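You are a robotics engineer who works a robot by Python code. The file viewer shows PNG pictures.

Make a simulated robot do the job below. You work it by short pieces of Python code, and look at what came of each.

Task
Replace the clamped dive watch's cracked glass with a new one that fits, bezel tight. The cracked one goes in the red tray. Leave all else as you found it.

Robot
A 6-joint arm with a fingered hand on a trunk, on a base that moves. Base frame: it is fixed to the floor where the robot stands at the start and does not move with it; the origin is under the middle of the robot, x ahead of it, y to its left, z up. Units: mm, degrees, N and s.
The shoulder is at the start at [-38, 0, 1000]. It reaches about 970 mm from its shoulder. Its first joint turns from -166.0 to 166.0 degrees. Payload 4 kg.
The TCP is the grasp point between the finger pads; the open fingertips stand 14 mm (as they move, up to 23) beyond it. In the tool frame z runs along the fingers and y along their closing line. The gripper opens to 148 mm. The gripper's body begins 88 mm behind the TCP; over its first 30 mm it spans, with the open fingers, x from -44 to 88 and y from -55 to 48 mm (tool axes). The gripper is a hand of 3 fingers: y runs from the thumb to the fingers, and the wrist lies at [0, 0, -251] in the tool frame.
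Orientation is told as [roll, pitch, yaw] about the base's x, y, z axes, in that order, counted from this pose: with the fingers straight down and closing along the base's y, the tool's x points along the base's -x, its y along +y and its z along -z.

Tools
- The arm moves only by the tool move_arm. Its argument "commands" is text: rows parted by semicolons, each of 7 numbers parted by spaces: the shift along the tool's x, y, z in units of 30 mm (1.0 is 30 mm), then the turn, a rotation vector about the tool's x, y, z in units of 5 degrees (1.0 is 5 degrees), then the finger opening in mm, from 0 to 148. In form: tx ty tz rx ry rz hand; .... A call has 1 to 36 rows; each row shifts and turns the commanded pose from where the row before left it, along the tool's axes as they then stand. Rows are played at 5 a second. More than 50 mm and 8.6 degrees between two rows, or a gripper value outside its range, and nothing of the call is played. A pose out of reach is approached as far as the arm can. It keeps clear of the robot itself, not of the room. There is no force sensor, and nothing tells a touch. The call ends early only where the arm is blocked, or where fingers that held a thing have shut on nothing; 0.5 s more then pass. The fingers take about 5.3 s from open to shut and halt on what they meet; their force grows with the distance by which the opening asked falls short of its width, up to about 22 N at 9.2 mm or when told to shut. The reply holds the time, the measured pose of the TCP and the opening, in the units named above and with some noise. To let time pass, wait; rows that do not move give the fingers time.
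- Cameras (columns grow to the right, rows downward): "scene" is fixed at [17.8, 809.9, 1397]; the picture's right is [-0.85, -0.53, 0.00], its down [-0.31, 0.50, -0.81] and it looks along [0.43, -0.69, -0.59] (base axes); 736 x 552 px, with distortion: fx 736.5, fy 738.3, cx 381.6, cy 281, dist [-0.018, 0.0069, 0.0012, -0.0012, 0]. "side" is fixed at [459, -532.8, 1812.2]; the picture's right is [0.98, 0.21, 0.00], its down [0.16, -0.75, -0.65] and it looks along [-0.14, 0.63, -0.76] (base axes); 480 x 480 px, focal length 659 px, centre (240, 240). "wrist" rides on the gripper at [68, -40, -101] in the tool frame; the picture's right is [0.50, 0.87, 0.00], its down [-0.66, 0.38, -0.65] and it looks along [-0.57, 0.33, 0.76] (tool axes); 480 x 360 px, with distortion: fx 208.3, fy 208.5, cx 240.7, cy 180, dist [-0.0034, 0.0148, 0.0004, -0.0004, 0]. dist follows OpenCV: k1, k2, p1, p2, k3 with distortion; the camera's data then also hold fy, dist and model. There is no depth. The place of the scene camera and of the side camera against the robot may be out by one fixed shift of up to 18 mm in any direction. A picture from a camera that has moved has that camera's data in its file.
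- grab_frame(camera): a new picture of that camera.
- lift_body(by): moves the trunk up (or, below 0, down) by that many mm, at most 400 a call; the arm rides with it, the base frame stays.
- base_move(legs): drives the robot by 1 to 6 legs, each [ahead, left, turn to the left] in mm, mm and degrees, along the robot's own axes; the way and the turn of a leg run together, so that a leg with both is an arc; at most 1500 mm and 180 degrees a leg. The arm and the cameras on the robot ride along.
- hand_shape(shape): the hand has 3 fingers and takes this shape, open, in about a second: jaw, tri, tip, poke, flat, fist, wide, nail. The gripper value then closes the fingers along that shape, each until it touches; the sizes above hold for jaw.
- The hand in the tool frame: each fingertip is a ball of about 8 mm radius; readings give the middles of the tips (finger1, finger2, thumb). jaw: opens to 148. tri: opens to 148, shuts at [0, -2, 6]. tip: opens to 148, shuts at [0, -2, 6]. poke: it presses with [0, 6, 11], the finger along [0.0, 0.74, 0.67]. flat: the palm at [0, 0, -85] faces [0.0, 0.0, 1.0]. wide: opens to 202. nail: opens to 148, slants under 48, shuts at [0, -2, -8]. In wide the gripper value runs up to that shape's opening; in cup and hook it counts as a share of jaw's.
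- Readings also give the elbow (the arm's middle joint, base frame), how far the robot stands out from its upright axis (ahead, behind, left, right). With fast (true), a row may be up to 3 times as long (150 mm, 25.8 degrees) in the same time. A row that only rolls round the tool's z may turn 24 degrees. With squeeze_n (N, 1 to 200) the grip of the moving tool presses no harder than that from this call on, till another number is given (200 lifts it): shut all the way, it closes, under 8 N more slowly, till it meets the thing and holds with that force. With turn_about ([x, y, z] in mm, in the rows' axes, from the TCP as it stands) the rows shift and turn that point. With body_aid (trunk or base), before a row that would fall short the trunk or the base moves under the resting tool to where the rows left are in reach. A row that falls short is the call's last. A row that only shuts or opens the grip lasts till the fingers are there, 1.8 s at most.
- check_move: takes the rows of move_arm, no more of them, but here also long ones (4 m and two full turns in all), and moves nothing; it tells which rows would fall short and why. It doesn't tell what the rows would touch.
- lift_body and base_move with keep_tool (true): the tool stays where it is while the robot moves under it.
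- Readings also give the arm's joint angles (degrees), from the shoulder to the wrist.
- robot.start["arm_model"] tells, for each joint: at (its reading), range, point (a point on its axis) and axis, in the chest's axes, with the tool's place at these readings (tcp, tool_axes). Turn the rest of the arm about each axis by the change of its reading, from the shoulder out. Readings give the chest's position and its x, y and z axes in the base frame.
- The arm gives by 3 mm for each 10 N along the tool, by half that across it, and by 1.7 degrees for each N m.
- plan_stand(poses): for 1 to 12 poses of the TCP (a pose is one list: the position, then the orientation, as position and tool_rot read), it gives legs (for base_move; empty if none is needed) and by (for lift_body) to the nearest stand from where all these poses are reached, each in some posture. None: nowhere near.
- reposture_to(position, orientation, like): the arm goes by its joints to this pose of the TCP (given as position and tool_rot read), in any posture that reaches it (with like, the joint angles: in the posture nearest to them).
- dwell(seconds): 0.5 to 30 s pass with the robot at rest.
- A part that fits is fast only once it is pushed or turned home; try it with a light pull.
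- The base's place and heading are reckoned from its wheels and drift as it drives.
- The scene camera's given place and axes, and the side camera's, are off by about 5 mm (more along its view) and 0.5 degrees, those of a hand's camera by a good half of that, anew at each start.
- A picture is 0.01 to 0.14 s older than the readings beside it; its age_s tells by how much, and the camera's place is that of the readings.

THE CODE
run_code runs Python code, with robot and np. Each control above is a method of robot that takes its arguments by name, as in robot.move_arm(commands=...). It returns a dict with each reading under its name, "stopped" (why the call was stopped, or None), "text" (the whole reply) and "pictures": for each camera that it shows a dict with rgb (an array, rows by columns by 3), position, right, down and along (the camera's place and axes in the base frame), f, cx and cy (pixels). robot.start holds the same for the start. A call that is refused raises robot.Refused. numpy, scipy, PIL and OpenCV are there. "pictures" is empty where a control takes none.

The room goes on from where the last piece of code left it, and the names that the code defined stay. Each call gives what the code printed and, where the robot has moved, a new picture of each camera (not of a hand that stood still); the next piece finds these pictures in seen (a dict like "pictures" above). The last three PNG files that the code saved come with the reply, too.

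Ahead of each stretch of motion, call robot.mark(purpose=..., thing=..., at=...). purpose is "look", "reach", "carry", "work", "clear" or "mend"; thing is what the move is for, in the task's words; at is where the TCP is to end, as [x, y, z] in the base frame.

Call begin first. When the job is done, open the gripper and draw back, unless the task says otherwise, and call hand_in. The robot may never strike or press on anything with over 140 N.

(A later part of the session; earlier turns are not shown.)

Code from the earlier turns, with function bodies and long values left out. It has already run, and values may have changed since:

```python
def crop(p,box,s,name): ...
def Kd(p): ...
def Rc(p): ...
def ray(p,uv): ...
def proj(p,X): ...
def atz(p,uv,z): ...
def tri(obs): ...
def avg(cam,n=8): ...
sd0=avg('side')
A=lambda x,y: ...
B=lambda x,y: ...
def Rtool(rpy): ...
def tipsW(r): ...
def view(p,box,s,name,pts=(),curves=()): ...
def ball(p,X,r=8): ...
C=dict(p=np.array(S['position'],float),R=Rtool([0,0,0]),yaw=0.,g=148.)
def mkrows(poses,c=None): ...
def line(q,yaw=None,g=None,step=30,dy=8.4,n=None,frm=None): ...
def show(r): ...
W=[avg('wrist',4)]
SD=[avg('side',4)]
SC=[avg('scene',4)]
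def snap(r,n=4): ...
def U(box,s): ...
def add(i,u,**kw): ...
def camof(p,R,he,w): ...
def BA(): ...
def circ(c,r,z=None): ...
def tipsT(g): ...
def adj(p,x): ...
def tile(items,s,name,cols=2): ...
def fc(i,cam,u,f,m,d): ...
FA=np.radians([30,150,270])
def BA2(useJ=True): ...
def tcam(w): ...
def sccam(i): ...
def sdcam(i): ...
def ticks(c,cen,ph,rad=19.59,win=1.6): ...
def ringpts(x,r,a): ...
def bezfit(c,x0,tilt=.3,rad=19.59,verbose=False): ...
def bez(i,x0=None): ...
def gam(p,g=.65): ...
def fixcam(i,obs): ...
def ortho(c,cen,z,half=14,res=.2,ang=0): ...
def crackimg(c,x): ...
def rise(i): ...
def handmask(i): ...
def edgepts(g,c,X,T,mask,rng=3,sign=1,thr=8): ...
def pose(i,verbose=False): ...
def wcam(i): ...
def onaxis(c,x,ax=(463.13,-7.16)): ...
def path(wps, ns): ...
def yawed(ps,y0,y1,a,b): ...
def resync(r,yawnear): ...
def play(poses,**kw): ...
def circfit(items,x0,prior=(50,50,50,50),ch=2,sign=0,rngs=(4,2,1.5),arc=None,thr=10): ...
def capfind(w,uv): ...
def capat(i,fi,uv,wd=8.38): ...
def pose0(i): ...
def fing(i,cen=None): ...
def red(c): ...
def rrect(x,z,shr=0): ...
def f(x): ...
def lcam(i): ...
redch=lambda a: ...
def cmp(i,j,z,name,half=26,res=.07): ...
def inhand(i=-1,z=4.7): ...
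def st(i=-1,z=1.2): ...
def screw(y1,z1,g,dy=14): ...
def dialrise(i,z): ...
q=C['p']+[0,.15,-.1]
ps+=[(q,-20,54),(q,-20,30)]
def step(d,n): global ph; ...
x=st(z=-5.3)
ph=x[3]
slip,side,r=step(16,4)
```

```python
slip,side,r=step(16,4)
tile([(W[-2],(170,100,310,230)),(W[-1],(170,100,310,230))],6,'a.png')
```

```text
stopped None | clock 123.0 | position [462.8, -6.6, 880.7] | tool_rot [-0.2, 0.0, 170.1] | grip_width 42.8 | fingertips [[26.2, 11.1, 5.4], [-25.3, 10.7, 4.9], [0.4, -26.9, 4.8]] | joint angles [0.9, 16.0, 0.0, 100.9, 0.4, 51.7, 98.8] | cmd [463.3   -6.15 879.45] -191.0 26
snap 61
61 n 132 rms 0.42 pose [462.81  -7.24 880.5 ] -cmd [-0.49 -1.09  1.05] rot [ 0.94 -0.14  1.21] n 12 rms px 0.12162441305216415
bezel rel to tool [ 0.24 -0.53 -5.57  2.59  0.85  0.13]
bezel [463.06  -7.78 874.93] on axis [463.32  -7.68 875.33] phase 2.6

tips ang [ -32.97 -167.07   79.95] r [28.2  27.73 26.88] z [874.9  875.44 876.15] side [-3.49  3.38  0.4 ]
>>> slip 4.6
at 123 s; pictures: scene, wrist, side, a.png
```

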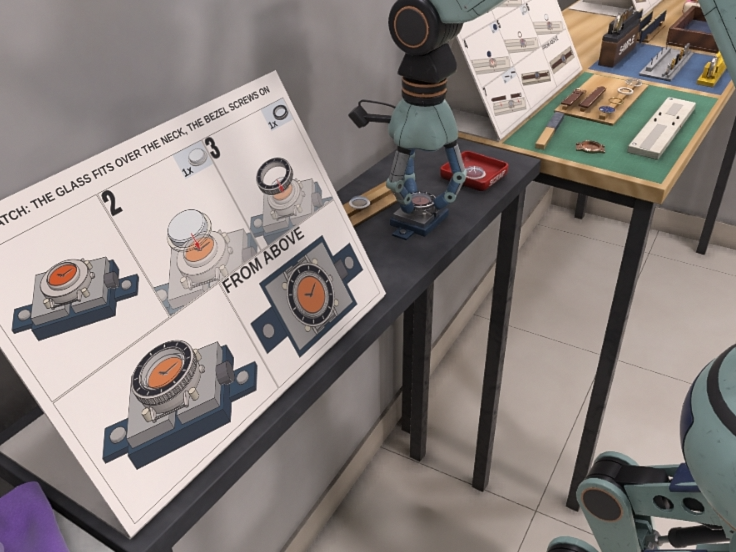

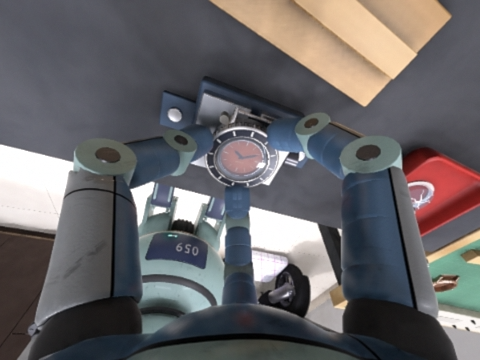

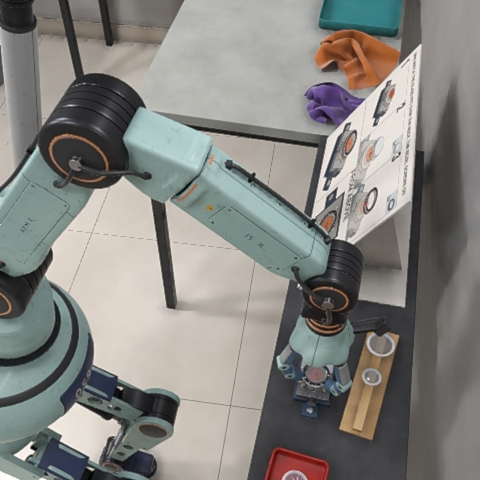

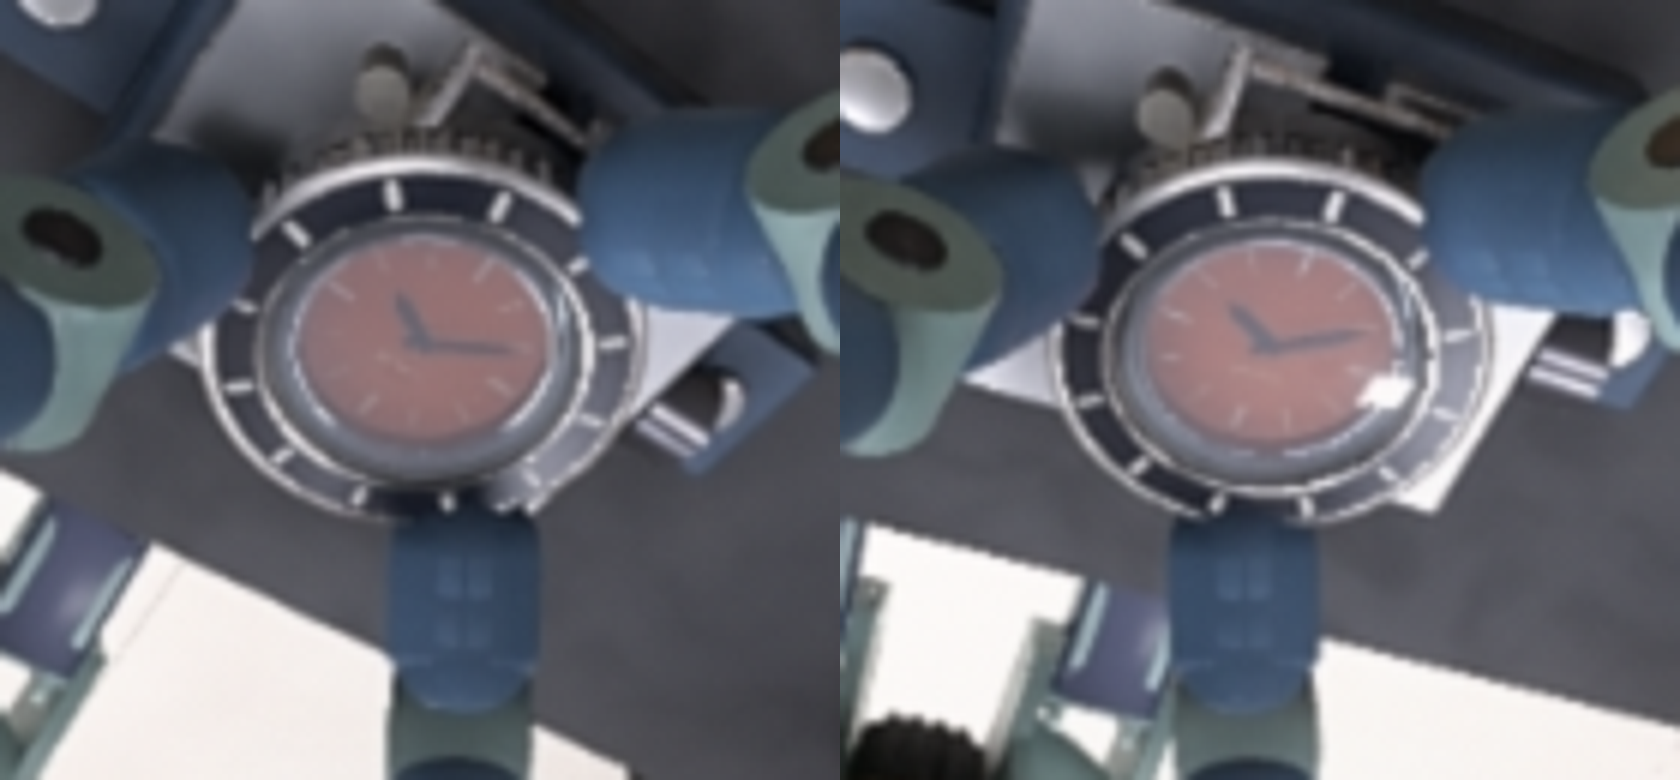

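```python
slip,side,r=step(18,4)
tile([(W[-2],(170,100,310,230)),(W[-1],(170,100,310,230))],6,'a.png')
```

```text
stopped None | clock 124.3 | position [464.3, -5.5, 880.1] | tool_rot [-0.1, 0.1, 151.9] | grip_width 42.0 | fingertips [[23.7, 13.6, 5.6], [-25.2, 11.5, 5.1], [0.4, -26.9, 4.8]] | joint angles [0.8, 16.1, 0.0, 100.8, 0.3, 51.7, 117.2] | cmd [463.3   -6.15 879.45] -209.0 26
snap 62
62 n 151 rms 0.34 pose [463.41  -6.92 880.68] -cmd [ 0.11 -0.77  1.23] rot [ 1.03 -0.66  0.84] n 12 rms px 0.24504802363902403
bezel rel to tool [-0.59 -0.76 -5.84 -1.57  1.05 -0.57]
bezel [462.82  -7.68 874.84] on axis [463.14  -7.67 875.29] phase 28.4

tips ang [-56.91 175.55  60.68] r [27.21 27.35 27.39] z [874.83 875.3  876.45] side [-0.07  2.64  0.4 ]
>>> slip 13.8
at 124 s; pictures: scene, wrist, side, a.png
```

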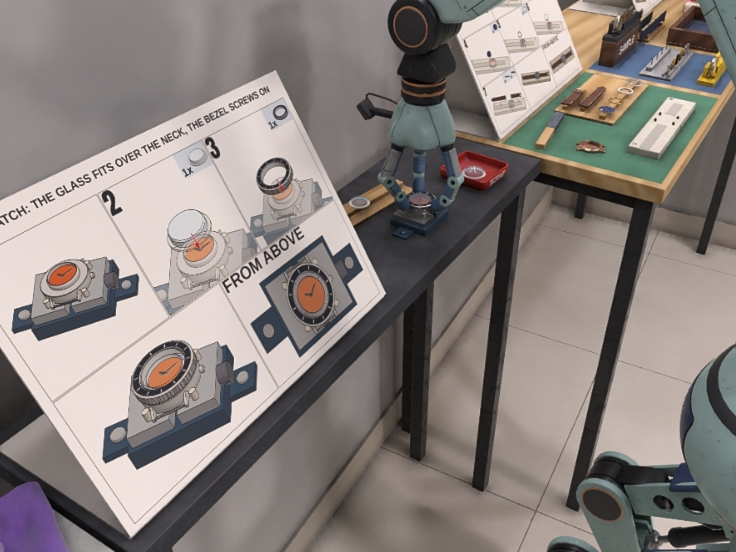

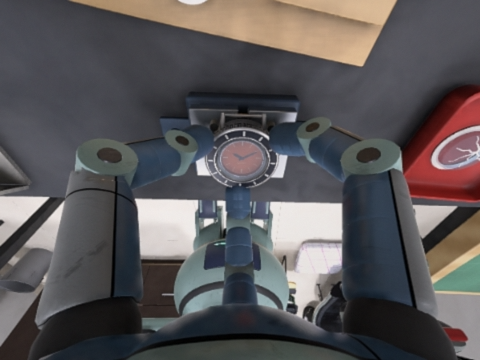

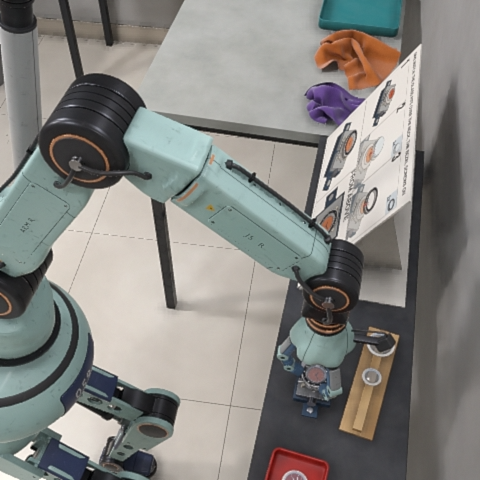

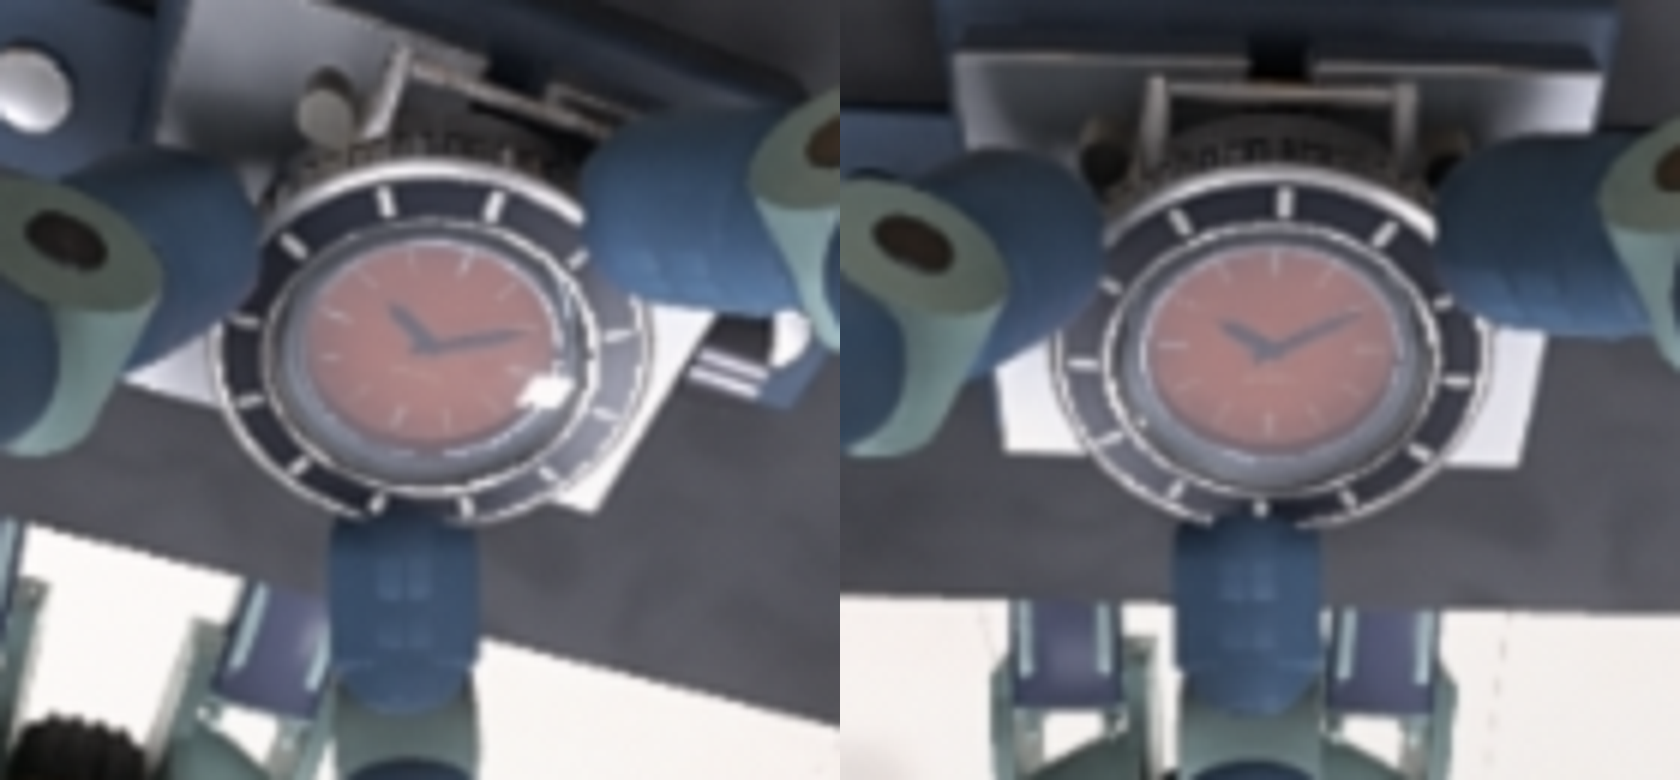

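```python
slip,side,r=step(20,4)
if slip<19: slip,side,r=step(20,4)
dialrise(-1,875)
tile([(W[-2],(170,100,310,230)),(W[-1],(170,100,310,230))],6,'a.png')
```

```text
stopped None | clock 125.6 | position [464.0, -7.6, 880.6] | tool_rot [-0.2, 0.1, 131.8] | grip_width 41.6 | fingertips [[22.2, 15.2, 5.1], [-23.4, 17.5, 5.0], [0.4, -26.9, 4.8]] | joint angles [0.9, 16.0, 0.0, 100.8, 0.4, 51.7, 137.0] | cmd [463.3   -6.15 879.45] -229.0 26
snap 63
63 n 154 rms 0.25 pose [463.95  -7.93 880.87] -cmd [ 0.65 -1.78  1.42] rot [ 0.15 -0.82  0.87] n 11 rms px 0.08315044041627673
bezel rel to tool [-0.98  0.77 -5.91 -2.33  0.51 -0.96]
bezel [462.97  -7.16 874.96] on axis [463.11  -7.2  875.17] phase 27.7

tips ang [-80.83 169.72  38.61] r [27.75 28.18 27.15] z [875.75 875.48 876.41] side [ 2.06 -3.46  0.4 ]
>>> slip 19.2
-1 yaw -229.0 rise vs dial 0.16 side 0.03 z 875.17
at 126 s; pictures: scene, wrist, side, a.png
```

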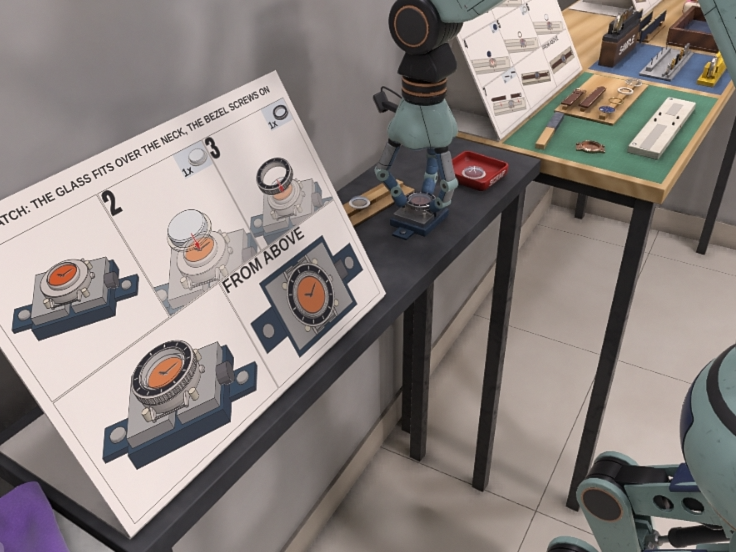

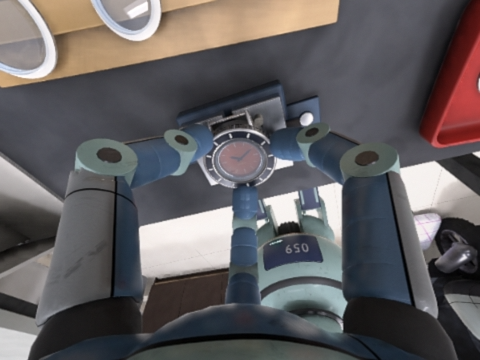

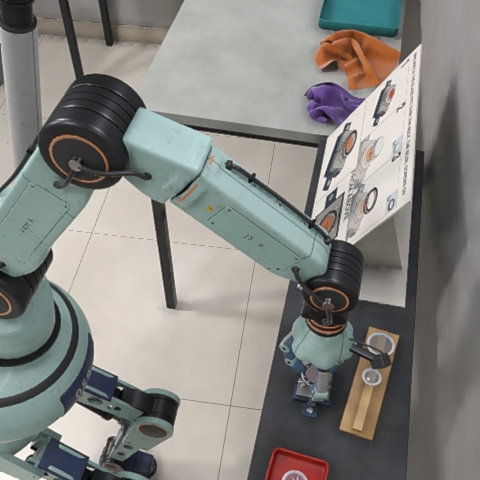

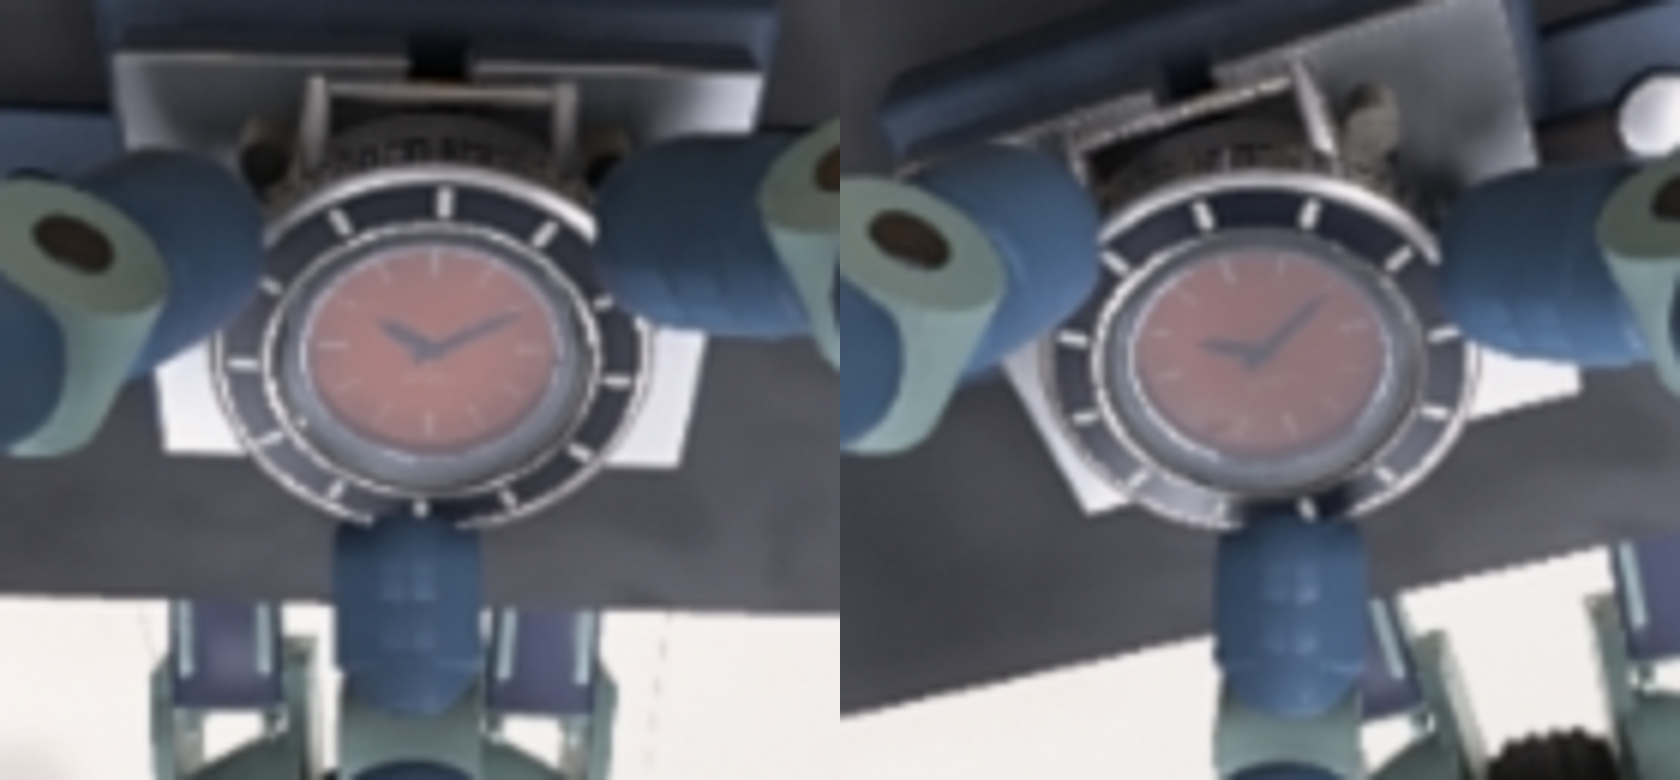

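```python
robot.mark(purpose='work',thing='bezel: final tightening',at=[463.1,-7.2,878.6])
q=C['p']+[0,0,-1.5]
r=play([(C['p'],-229,56),(C['p'],-212,56),(C['p'],-195,56),(q,-190,56),(q,-190,30)],squeeze_n=200); snap(r,3); x=st(z=-4); fing(-1); ph=x[3]
slip,side,r=step(20,4)
tile([(W[-2],(170,100,310,230)),(W[-1],(170,100,310,230))],6,'a.png')
```

```text
stopped None | clock 128.4 | position [463.8, -6.0, 879.3] | tool_rot [0.1, 0.1, 170.1] | grip_width 40.8 | fingertips [[24.4, 13.6, 6.0], [-25.9, 14.2, 7.1], [1.1, -28.1, 4.6]] | joint angles [0.8, 16.2, 0.0, 100.8, 0.1, 51.7, 99.1] | cmd [463.3   -6.15 877.95] -190 30
snap 64
64 n 128 rms 0.43 pose [463.11  -7.56 879.15] -cmd [-0.19 -1.41  1.2 ] rot [ 0.53 -0.18  0.18] n 12 rms px 0.08390002142819263
bezel rel to tool [ 0.03 -0.11 -4.34 -1.57  0.85 -0.02]
bezel [463.14  -7.67 874.81] on axis [463.3   -7.62 875.03] phase 28.4

tips ang [ -39.41 -160.53   77.75] r [28.15 29.6  27.81] z [873.06 871.88 874.82] side [-0.42  0.65  1.1 ]
stopped None | clock 129.7 | position [464.5, -6.4, 878.5] | tool_rot [0.0, 0.5, 150.7] | grip_width 41.8 | fingertips [[25.7, 9.7, 5.7], [-20.9, 17.4, 4.5], [0.9, -26.8, 5.3]] | joint angles [0.7, 16.0, 0.0, 101.3, 0.0, 50.9, 118.6] | cmd [463.3   -6.15 877.95] -210.0 30
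snap 65
65 n 155 rms 0.35 pose [463.45  -7.49 879.03] -cmd [ 0.15 -1.34  1.08] rot [ 0.68 -1.07  0.66] n 12 rms px 0.12716452970745942
bezel rel to tool [-0.47 -0.   -3.93 -2.12  0.99 -0.44]
bezel [462.98  -7.49 875.1 ] on axis [463.13  -7.49 875.31] phase 27.9

tips ang [ -49.6  -168.91   57.68] r [27.93 26.81 26.85] z [873.41 873.98 874.26] side [-4.45 -4.62  0.9 ]
>>> slip 19.4
at 130 s; pictures: scene, wrist, side, a.png
```

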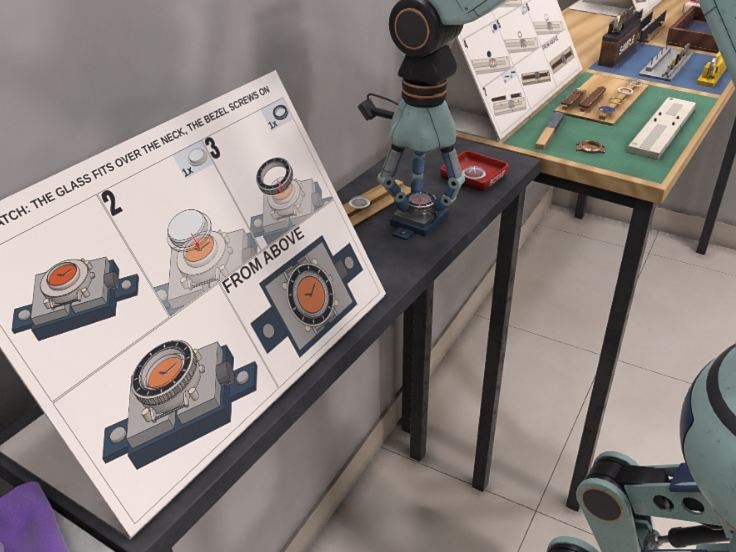

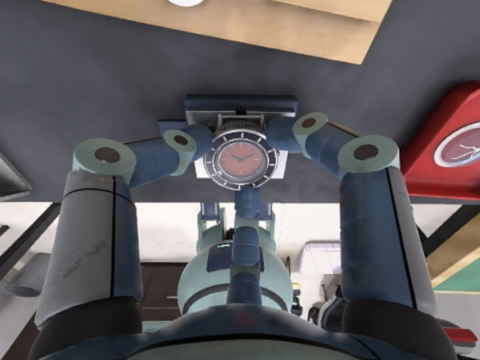

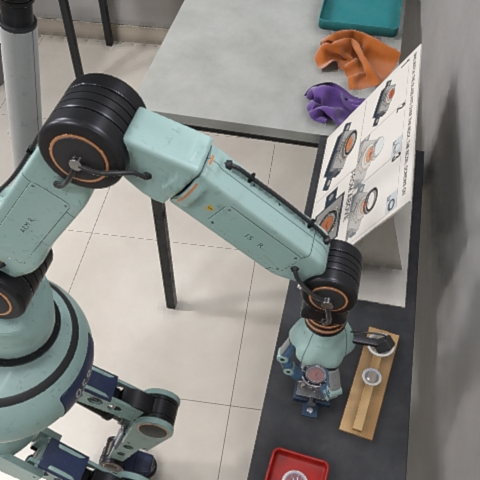

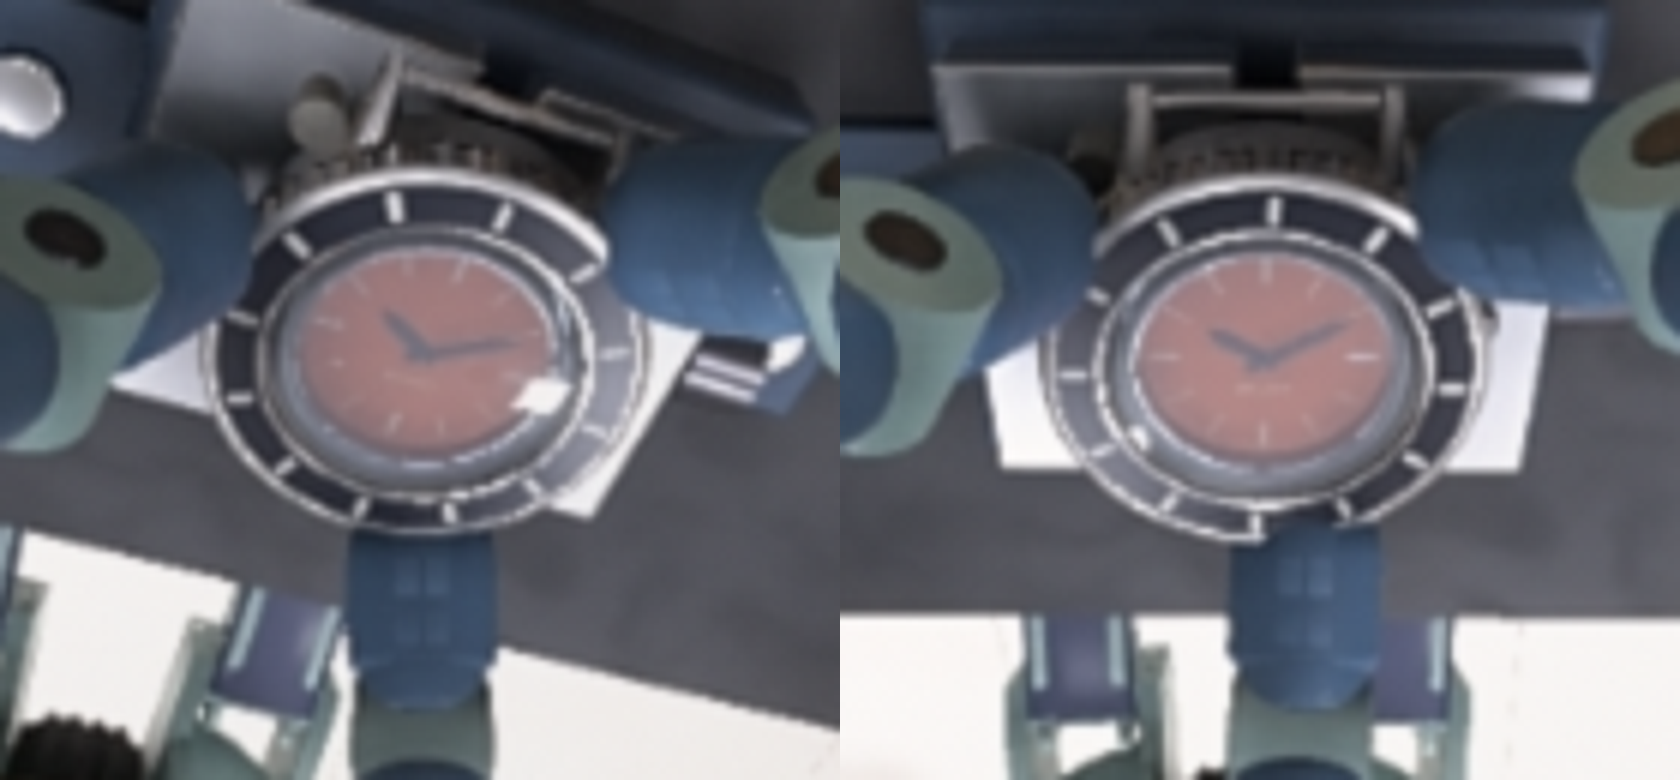

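```python
slip,side,r=step(20,4)
tile([(W[-2],(170,100,310,230)),(W[-1],(170,100,310,230))],6,'a.png')
```

```text
stopped None | clock 131.0 | position [463.2, -6.5, 878.3] | tool_rot [-0.1, 0.0, 131.1] | grip_width 43.3 | fingertips [[20.8, 16.1, 5.4], [-22.9, 12.6, 5.2], [-0.1, -29.4, 5.7]] | joint angles [0.9, 16.2, 0.0, 100.9, 0.2, 51.6, 137.9] | cmd [463.3   -6.15 877.95] -230.0 30
snap 66
66 n 153 rms 0.24 pose [462.29  -8.51 878.93] -cmd [-1.01 -2.36  0.98] rot [ 0.03 -0.85  1.2 ] n 12 rms px 0.13351348649215283
bezel rel to tool [ 0.81  1.23 -3.86 -9.09  0.15 -1.3 ]
bezel [463.1   -7.28 875.07] on axis [463.09  -7.27 875.05] phase 20.9

tips ang [-88.22 163.22  40.37] r [27.57 26.42 27.99] z [873.54 873.37 873.57] side [ 3.54  0.54 -0.1 ]
>>> slip 13.0
at 131 s; pictures: scene, wrist, side, a.png
```

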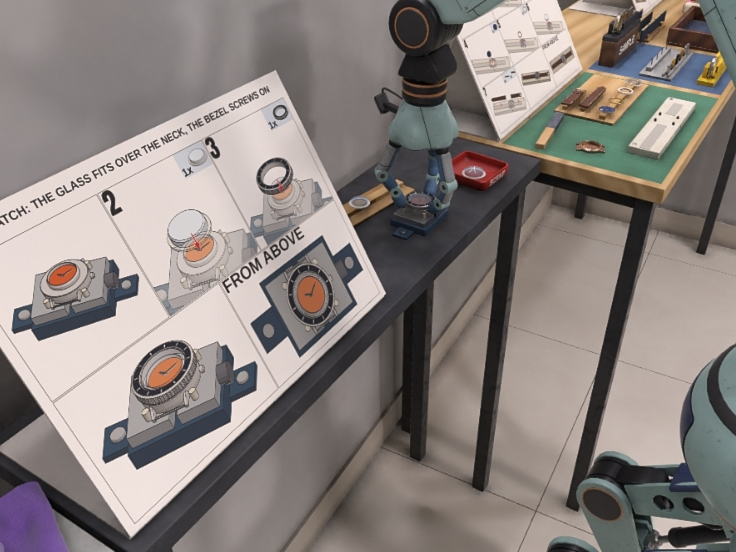

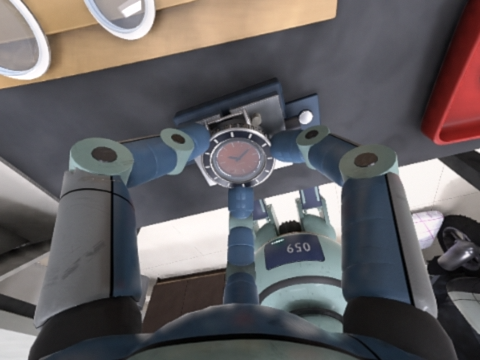

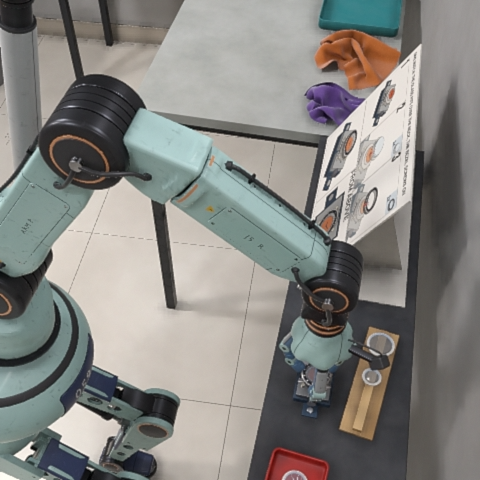

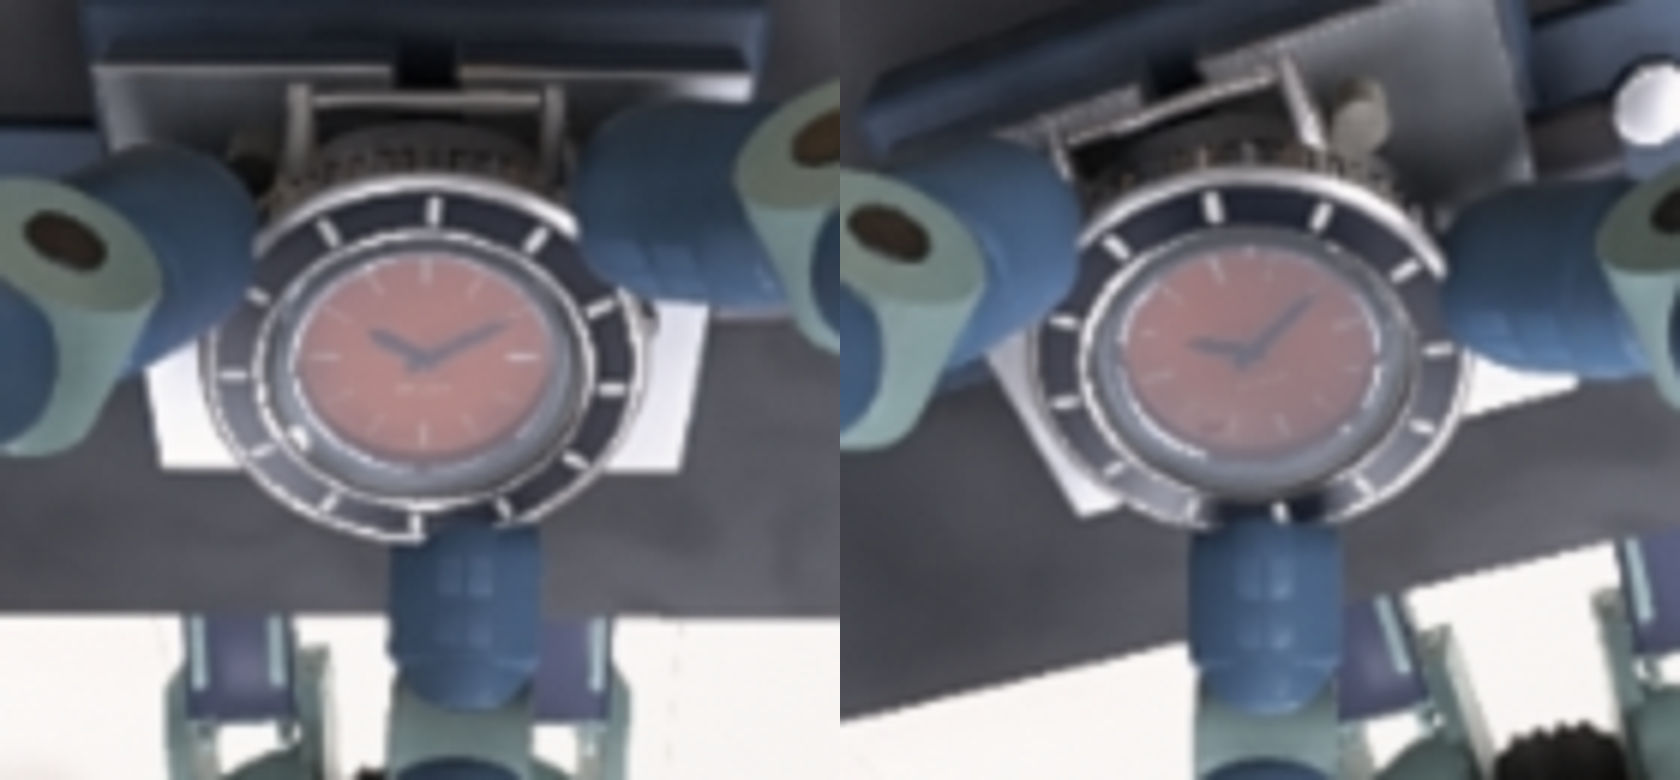

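```python
slip,side,r=step(15,3)
slip,side,r=step(15,3)
tile([(W[-2],(170,100,310,230)),(W[-1],(170,100,310,230))],6,'a.png')
```

```text
stopped None | clock 132.1 | position [460.5, -7.7, 878.6] | tool_rot [0.2, 0.1, 116.3] | grip_width 43.6 | fingertips [[20.8, 14.4, 4.7], [-18.9, 16.2, 3.7], [0.1, -30.8, 5.0]] | joint angles [0.8, 15.9, 0.0, 101.3, -0.1, 51.5, 153.0] | cmd [463.3   -6.15 877.95] -245.0 30
snap 67
67 n 155 rms 0.29 pose [460.    -7.99 878.85] -cmd [-3.3  -1.84  0.9 ] rot [-0.69 -0.34  1.43] n 11 rms px 0.12579927403403554
bezel rel to tool [ 3.19  0.66 -3.85 -9.06 -0.41 -0.82]
bezel [463.19  -7.33 875.  ] on axis [463.07  -7.25 874.79] phase 20.9

tips ang [-104.53  161.15   27.47] r [26.74 27.47 27.68] z [874.43 874.9  873.85] side [ 2.07 -4.58  0.1 ]
>>> slip 15.0
stopped None | clock 133.0 | position [460.3, -9.8, 878.2] | tool_rot [0.0, -0.1, 101.2] | grip_width 43.6 | fingertips [[21.9, 9.2, 4.2], [-17.6, 19.1, 4.1], [-0.2, -30.9, 5.9]] | joint angles [1.1, 15.9, 0.0, 101.4, 0.4, 51.4, 167.4] | cmd [463.3   -6.15 877.95] -260.0 30
snap 68
68 n 160 rms 0.36 pose [460.4  -10.1  878.75] -cmd [-2.9  -3.95  0.8 ] rot [-0.23  0.13  1.48] n 8 rms px 0.6154368223703877
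bezel rel to tool [  3.42  -4.18   4.85   7.85  -0.07 -14.99]
bezel [463.82 -14.28 883.6 ] on axis [459.97 -10.01 875.8 ] phase 7.9

tips ang [-105.71  157.1     7.09] r [27.22 27.07 27.74] z [874.65 874.64 872.75] side [-2.98 -7.74 -0.2 ]
>>> slip 1.9
at 133 s; pictures: scene, wrist, side, a.png
```

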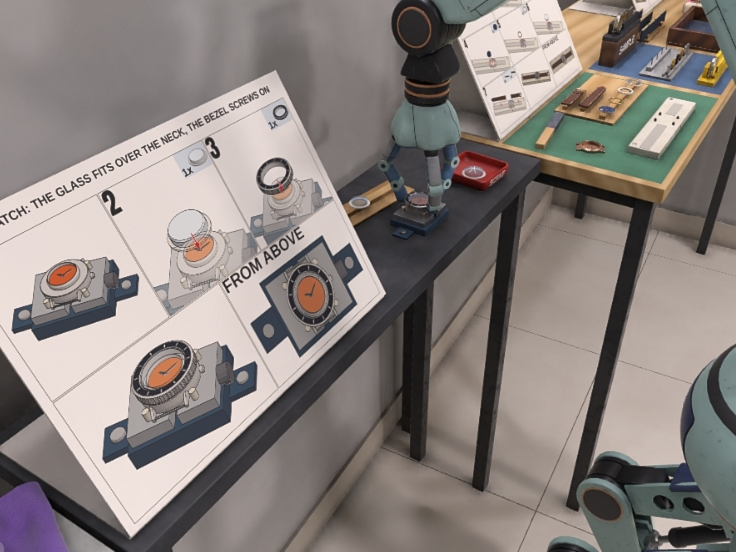

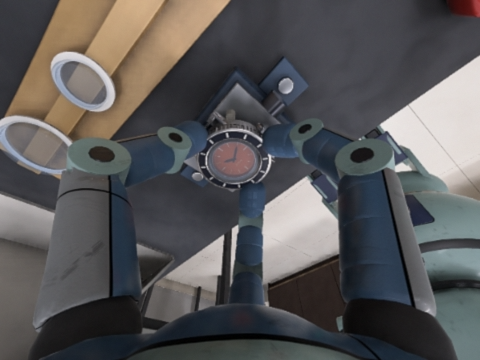

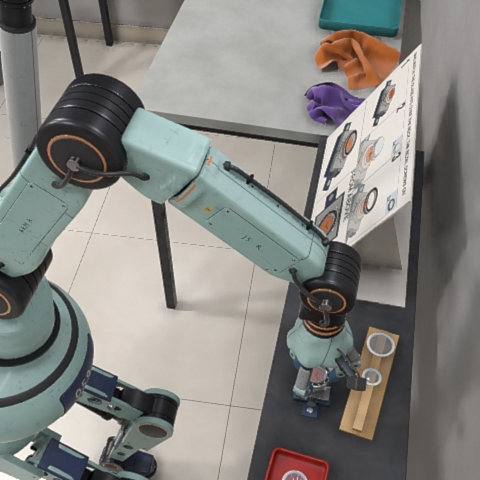

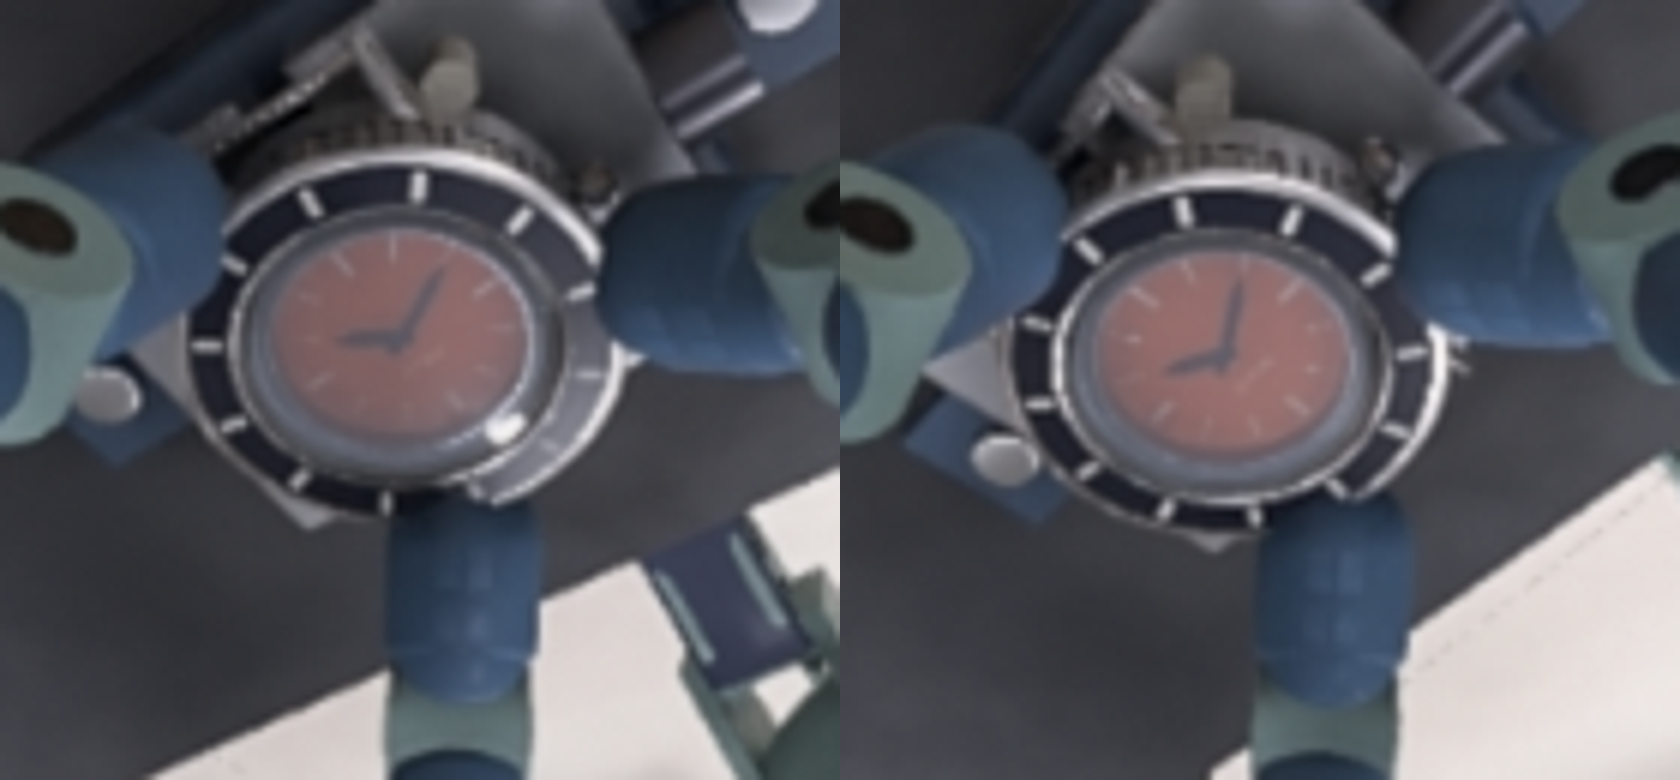

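```python
for i in (3,4,63,65,66,67,68):
    x=bezfit(wcam(i),np.r_[463.1,-7.2,874.8],verbose=True); print(i,x,x[3]%30); dialrise(i,874.8)
```

```text
n 12 rms px 0.07590538336446687
3 [463.18  -7.14 874.52  -0.07  -0.05   0.07] 29.932074945974808
3 yaw -255.0 rise vs dial 0.52 side 0.03 z 874.49
n 12 rms px 0.08330273741687592
4 [463.21  -7.19 874.93  -0.05  -0.16   0.1 ] 29.948443462480338
4 yaw -255 rise vs dial 0.25 side 0.07 z 874.83
n 11 rms px 0.09501068123084291
63 [462.91  -7.13 874.86  -2.24   0.34  -0.69] 27.758461639788866
63 yaw -229.0 rise vs dial 0.16 side 0.03 z 875.17
n 12 rms px 0.13372034083686501
65 [462.9   -7.49 874.97  -2.06   0.74  -0.21] 27.94046172159836
65 yaw -210.0 rise vs dial 0.28 side 0.07 z 875.30
n 12 rms px 0.1405256186943481
66 [462.93  -7.22 874.81  -9.05   0.1   -0.93] 20.953683212213605
66 yaw -230.0 rise vs dial 0.09 side 0.11 z 875.04
n 11 rms px 0.1256914110432672
67 [463.08  -7.26 874.82  -9.08  -0.24  -0.53] 20.924732749298656
67 yaw -245.0 rise vs dial 0.26 side 0.15 z 874.79
n 12 rms px 0.0566959522611937
68 [463.26  -6.93 874.27  -9.05  -0.15  -0.08] 20.946066744289922
68 yaw -260.0 rise vs dial 0.24 side 0.04 z 874.40
at 133 s; pictures: none, as the robot has not moved
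```

```python
robot.mark(purpose='clear',thing='dive watch',at=[440,-6,975])
q=C['p'].copy()
r=play([(q,-260,72),(q+[0,0,8],-260,72),(q+[0,0,24],-260,72)]); snap(r,6)
x=bezfit(wcam(-1),np.r_[463.1,-7.2,874.6],verbose=True); print(x,x[3]%30); dialrise(-1,874.6); dialrise(2,874.6)
r=play(line([440,-6,975],-260,110,n=4)); snap(r,6)
tile([(W[2],(180,80,300,190)),(W[-2],(180,80,300,190))],7,'a.png')
tile([(sd0,(255,310,415,480)),(SD[-1],(255,310,415,480))],5,'b.png')
tile([(SC[0],(335,130,525,270)),(SC[-1],(335,130,525,270))],4,'c.png')
```

```text
stopped None | clock 134.9 | position [464.0, -6.9, 904.1] | tool_rot [0.0, -0.1, 100.2] | grip_width 71.8 | fingertips [[37.4, 21.3, 5.7], [-38.5, 22.1, 5.5], [0.3, -42.6, 6.3]] | joint angles [0.9, 14.3, 0.0, 99.3, 0.4, 55.1, 168.7] | cmd [463.3   -6.15 901.95] -260 72
snap 69
n 12 rms px 0.04821943387219135
[463.22  -7.18 874.47  -8.42  -0.06  -0.12] 21.57965784128342
-1 yaw -260 rise vs dial 0.57 side 0.06 z 874.35
2 yaw -255.0 rise vs dial 0.59 side 0.10 z 874.27
stopped None | clock 136.2 | position [439.5, -5.8, 977.3] | tool_rot [-0.1, -0.1, 100.2] | grip_width 109.4 | fingertips [[53.3, 31.4, 6.0], [-54.0, 31.5, 6.3], [0.0, -63.0, 5.9]] | joint angles [0.9, 6.4, 0.0, 98.5, 0.3, 63.8, 168.8] | cmd [440.  -6. 975.] -260.0 110
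snap 70
at 136 s; pictures: scene, wrist, side, a.png, b.png, c.png
```

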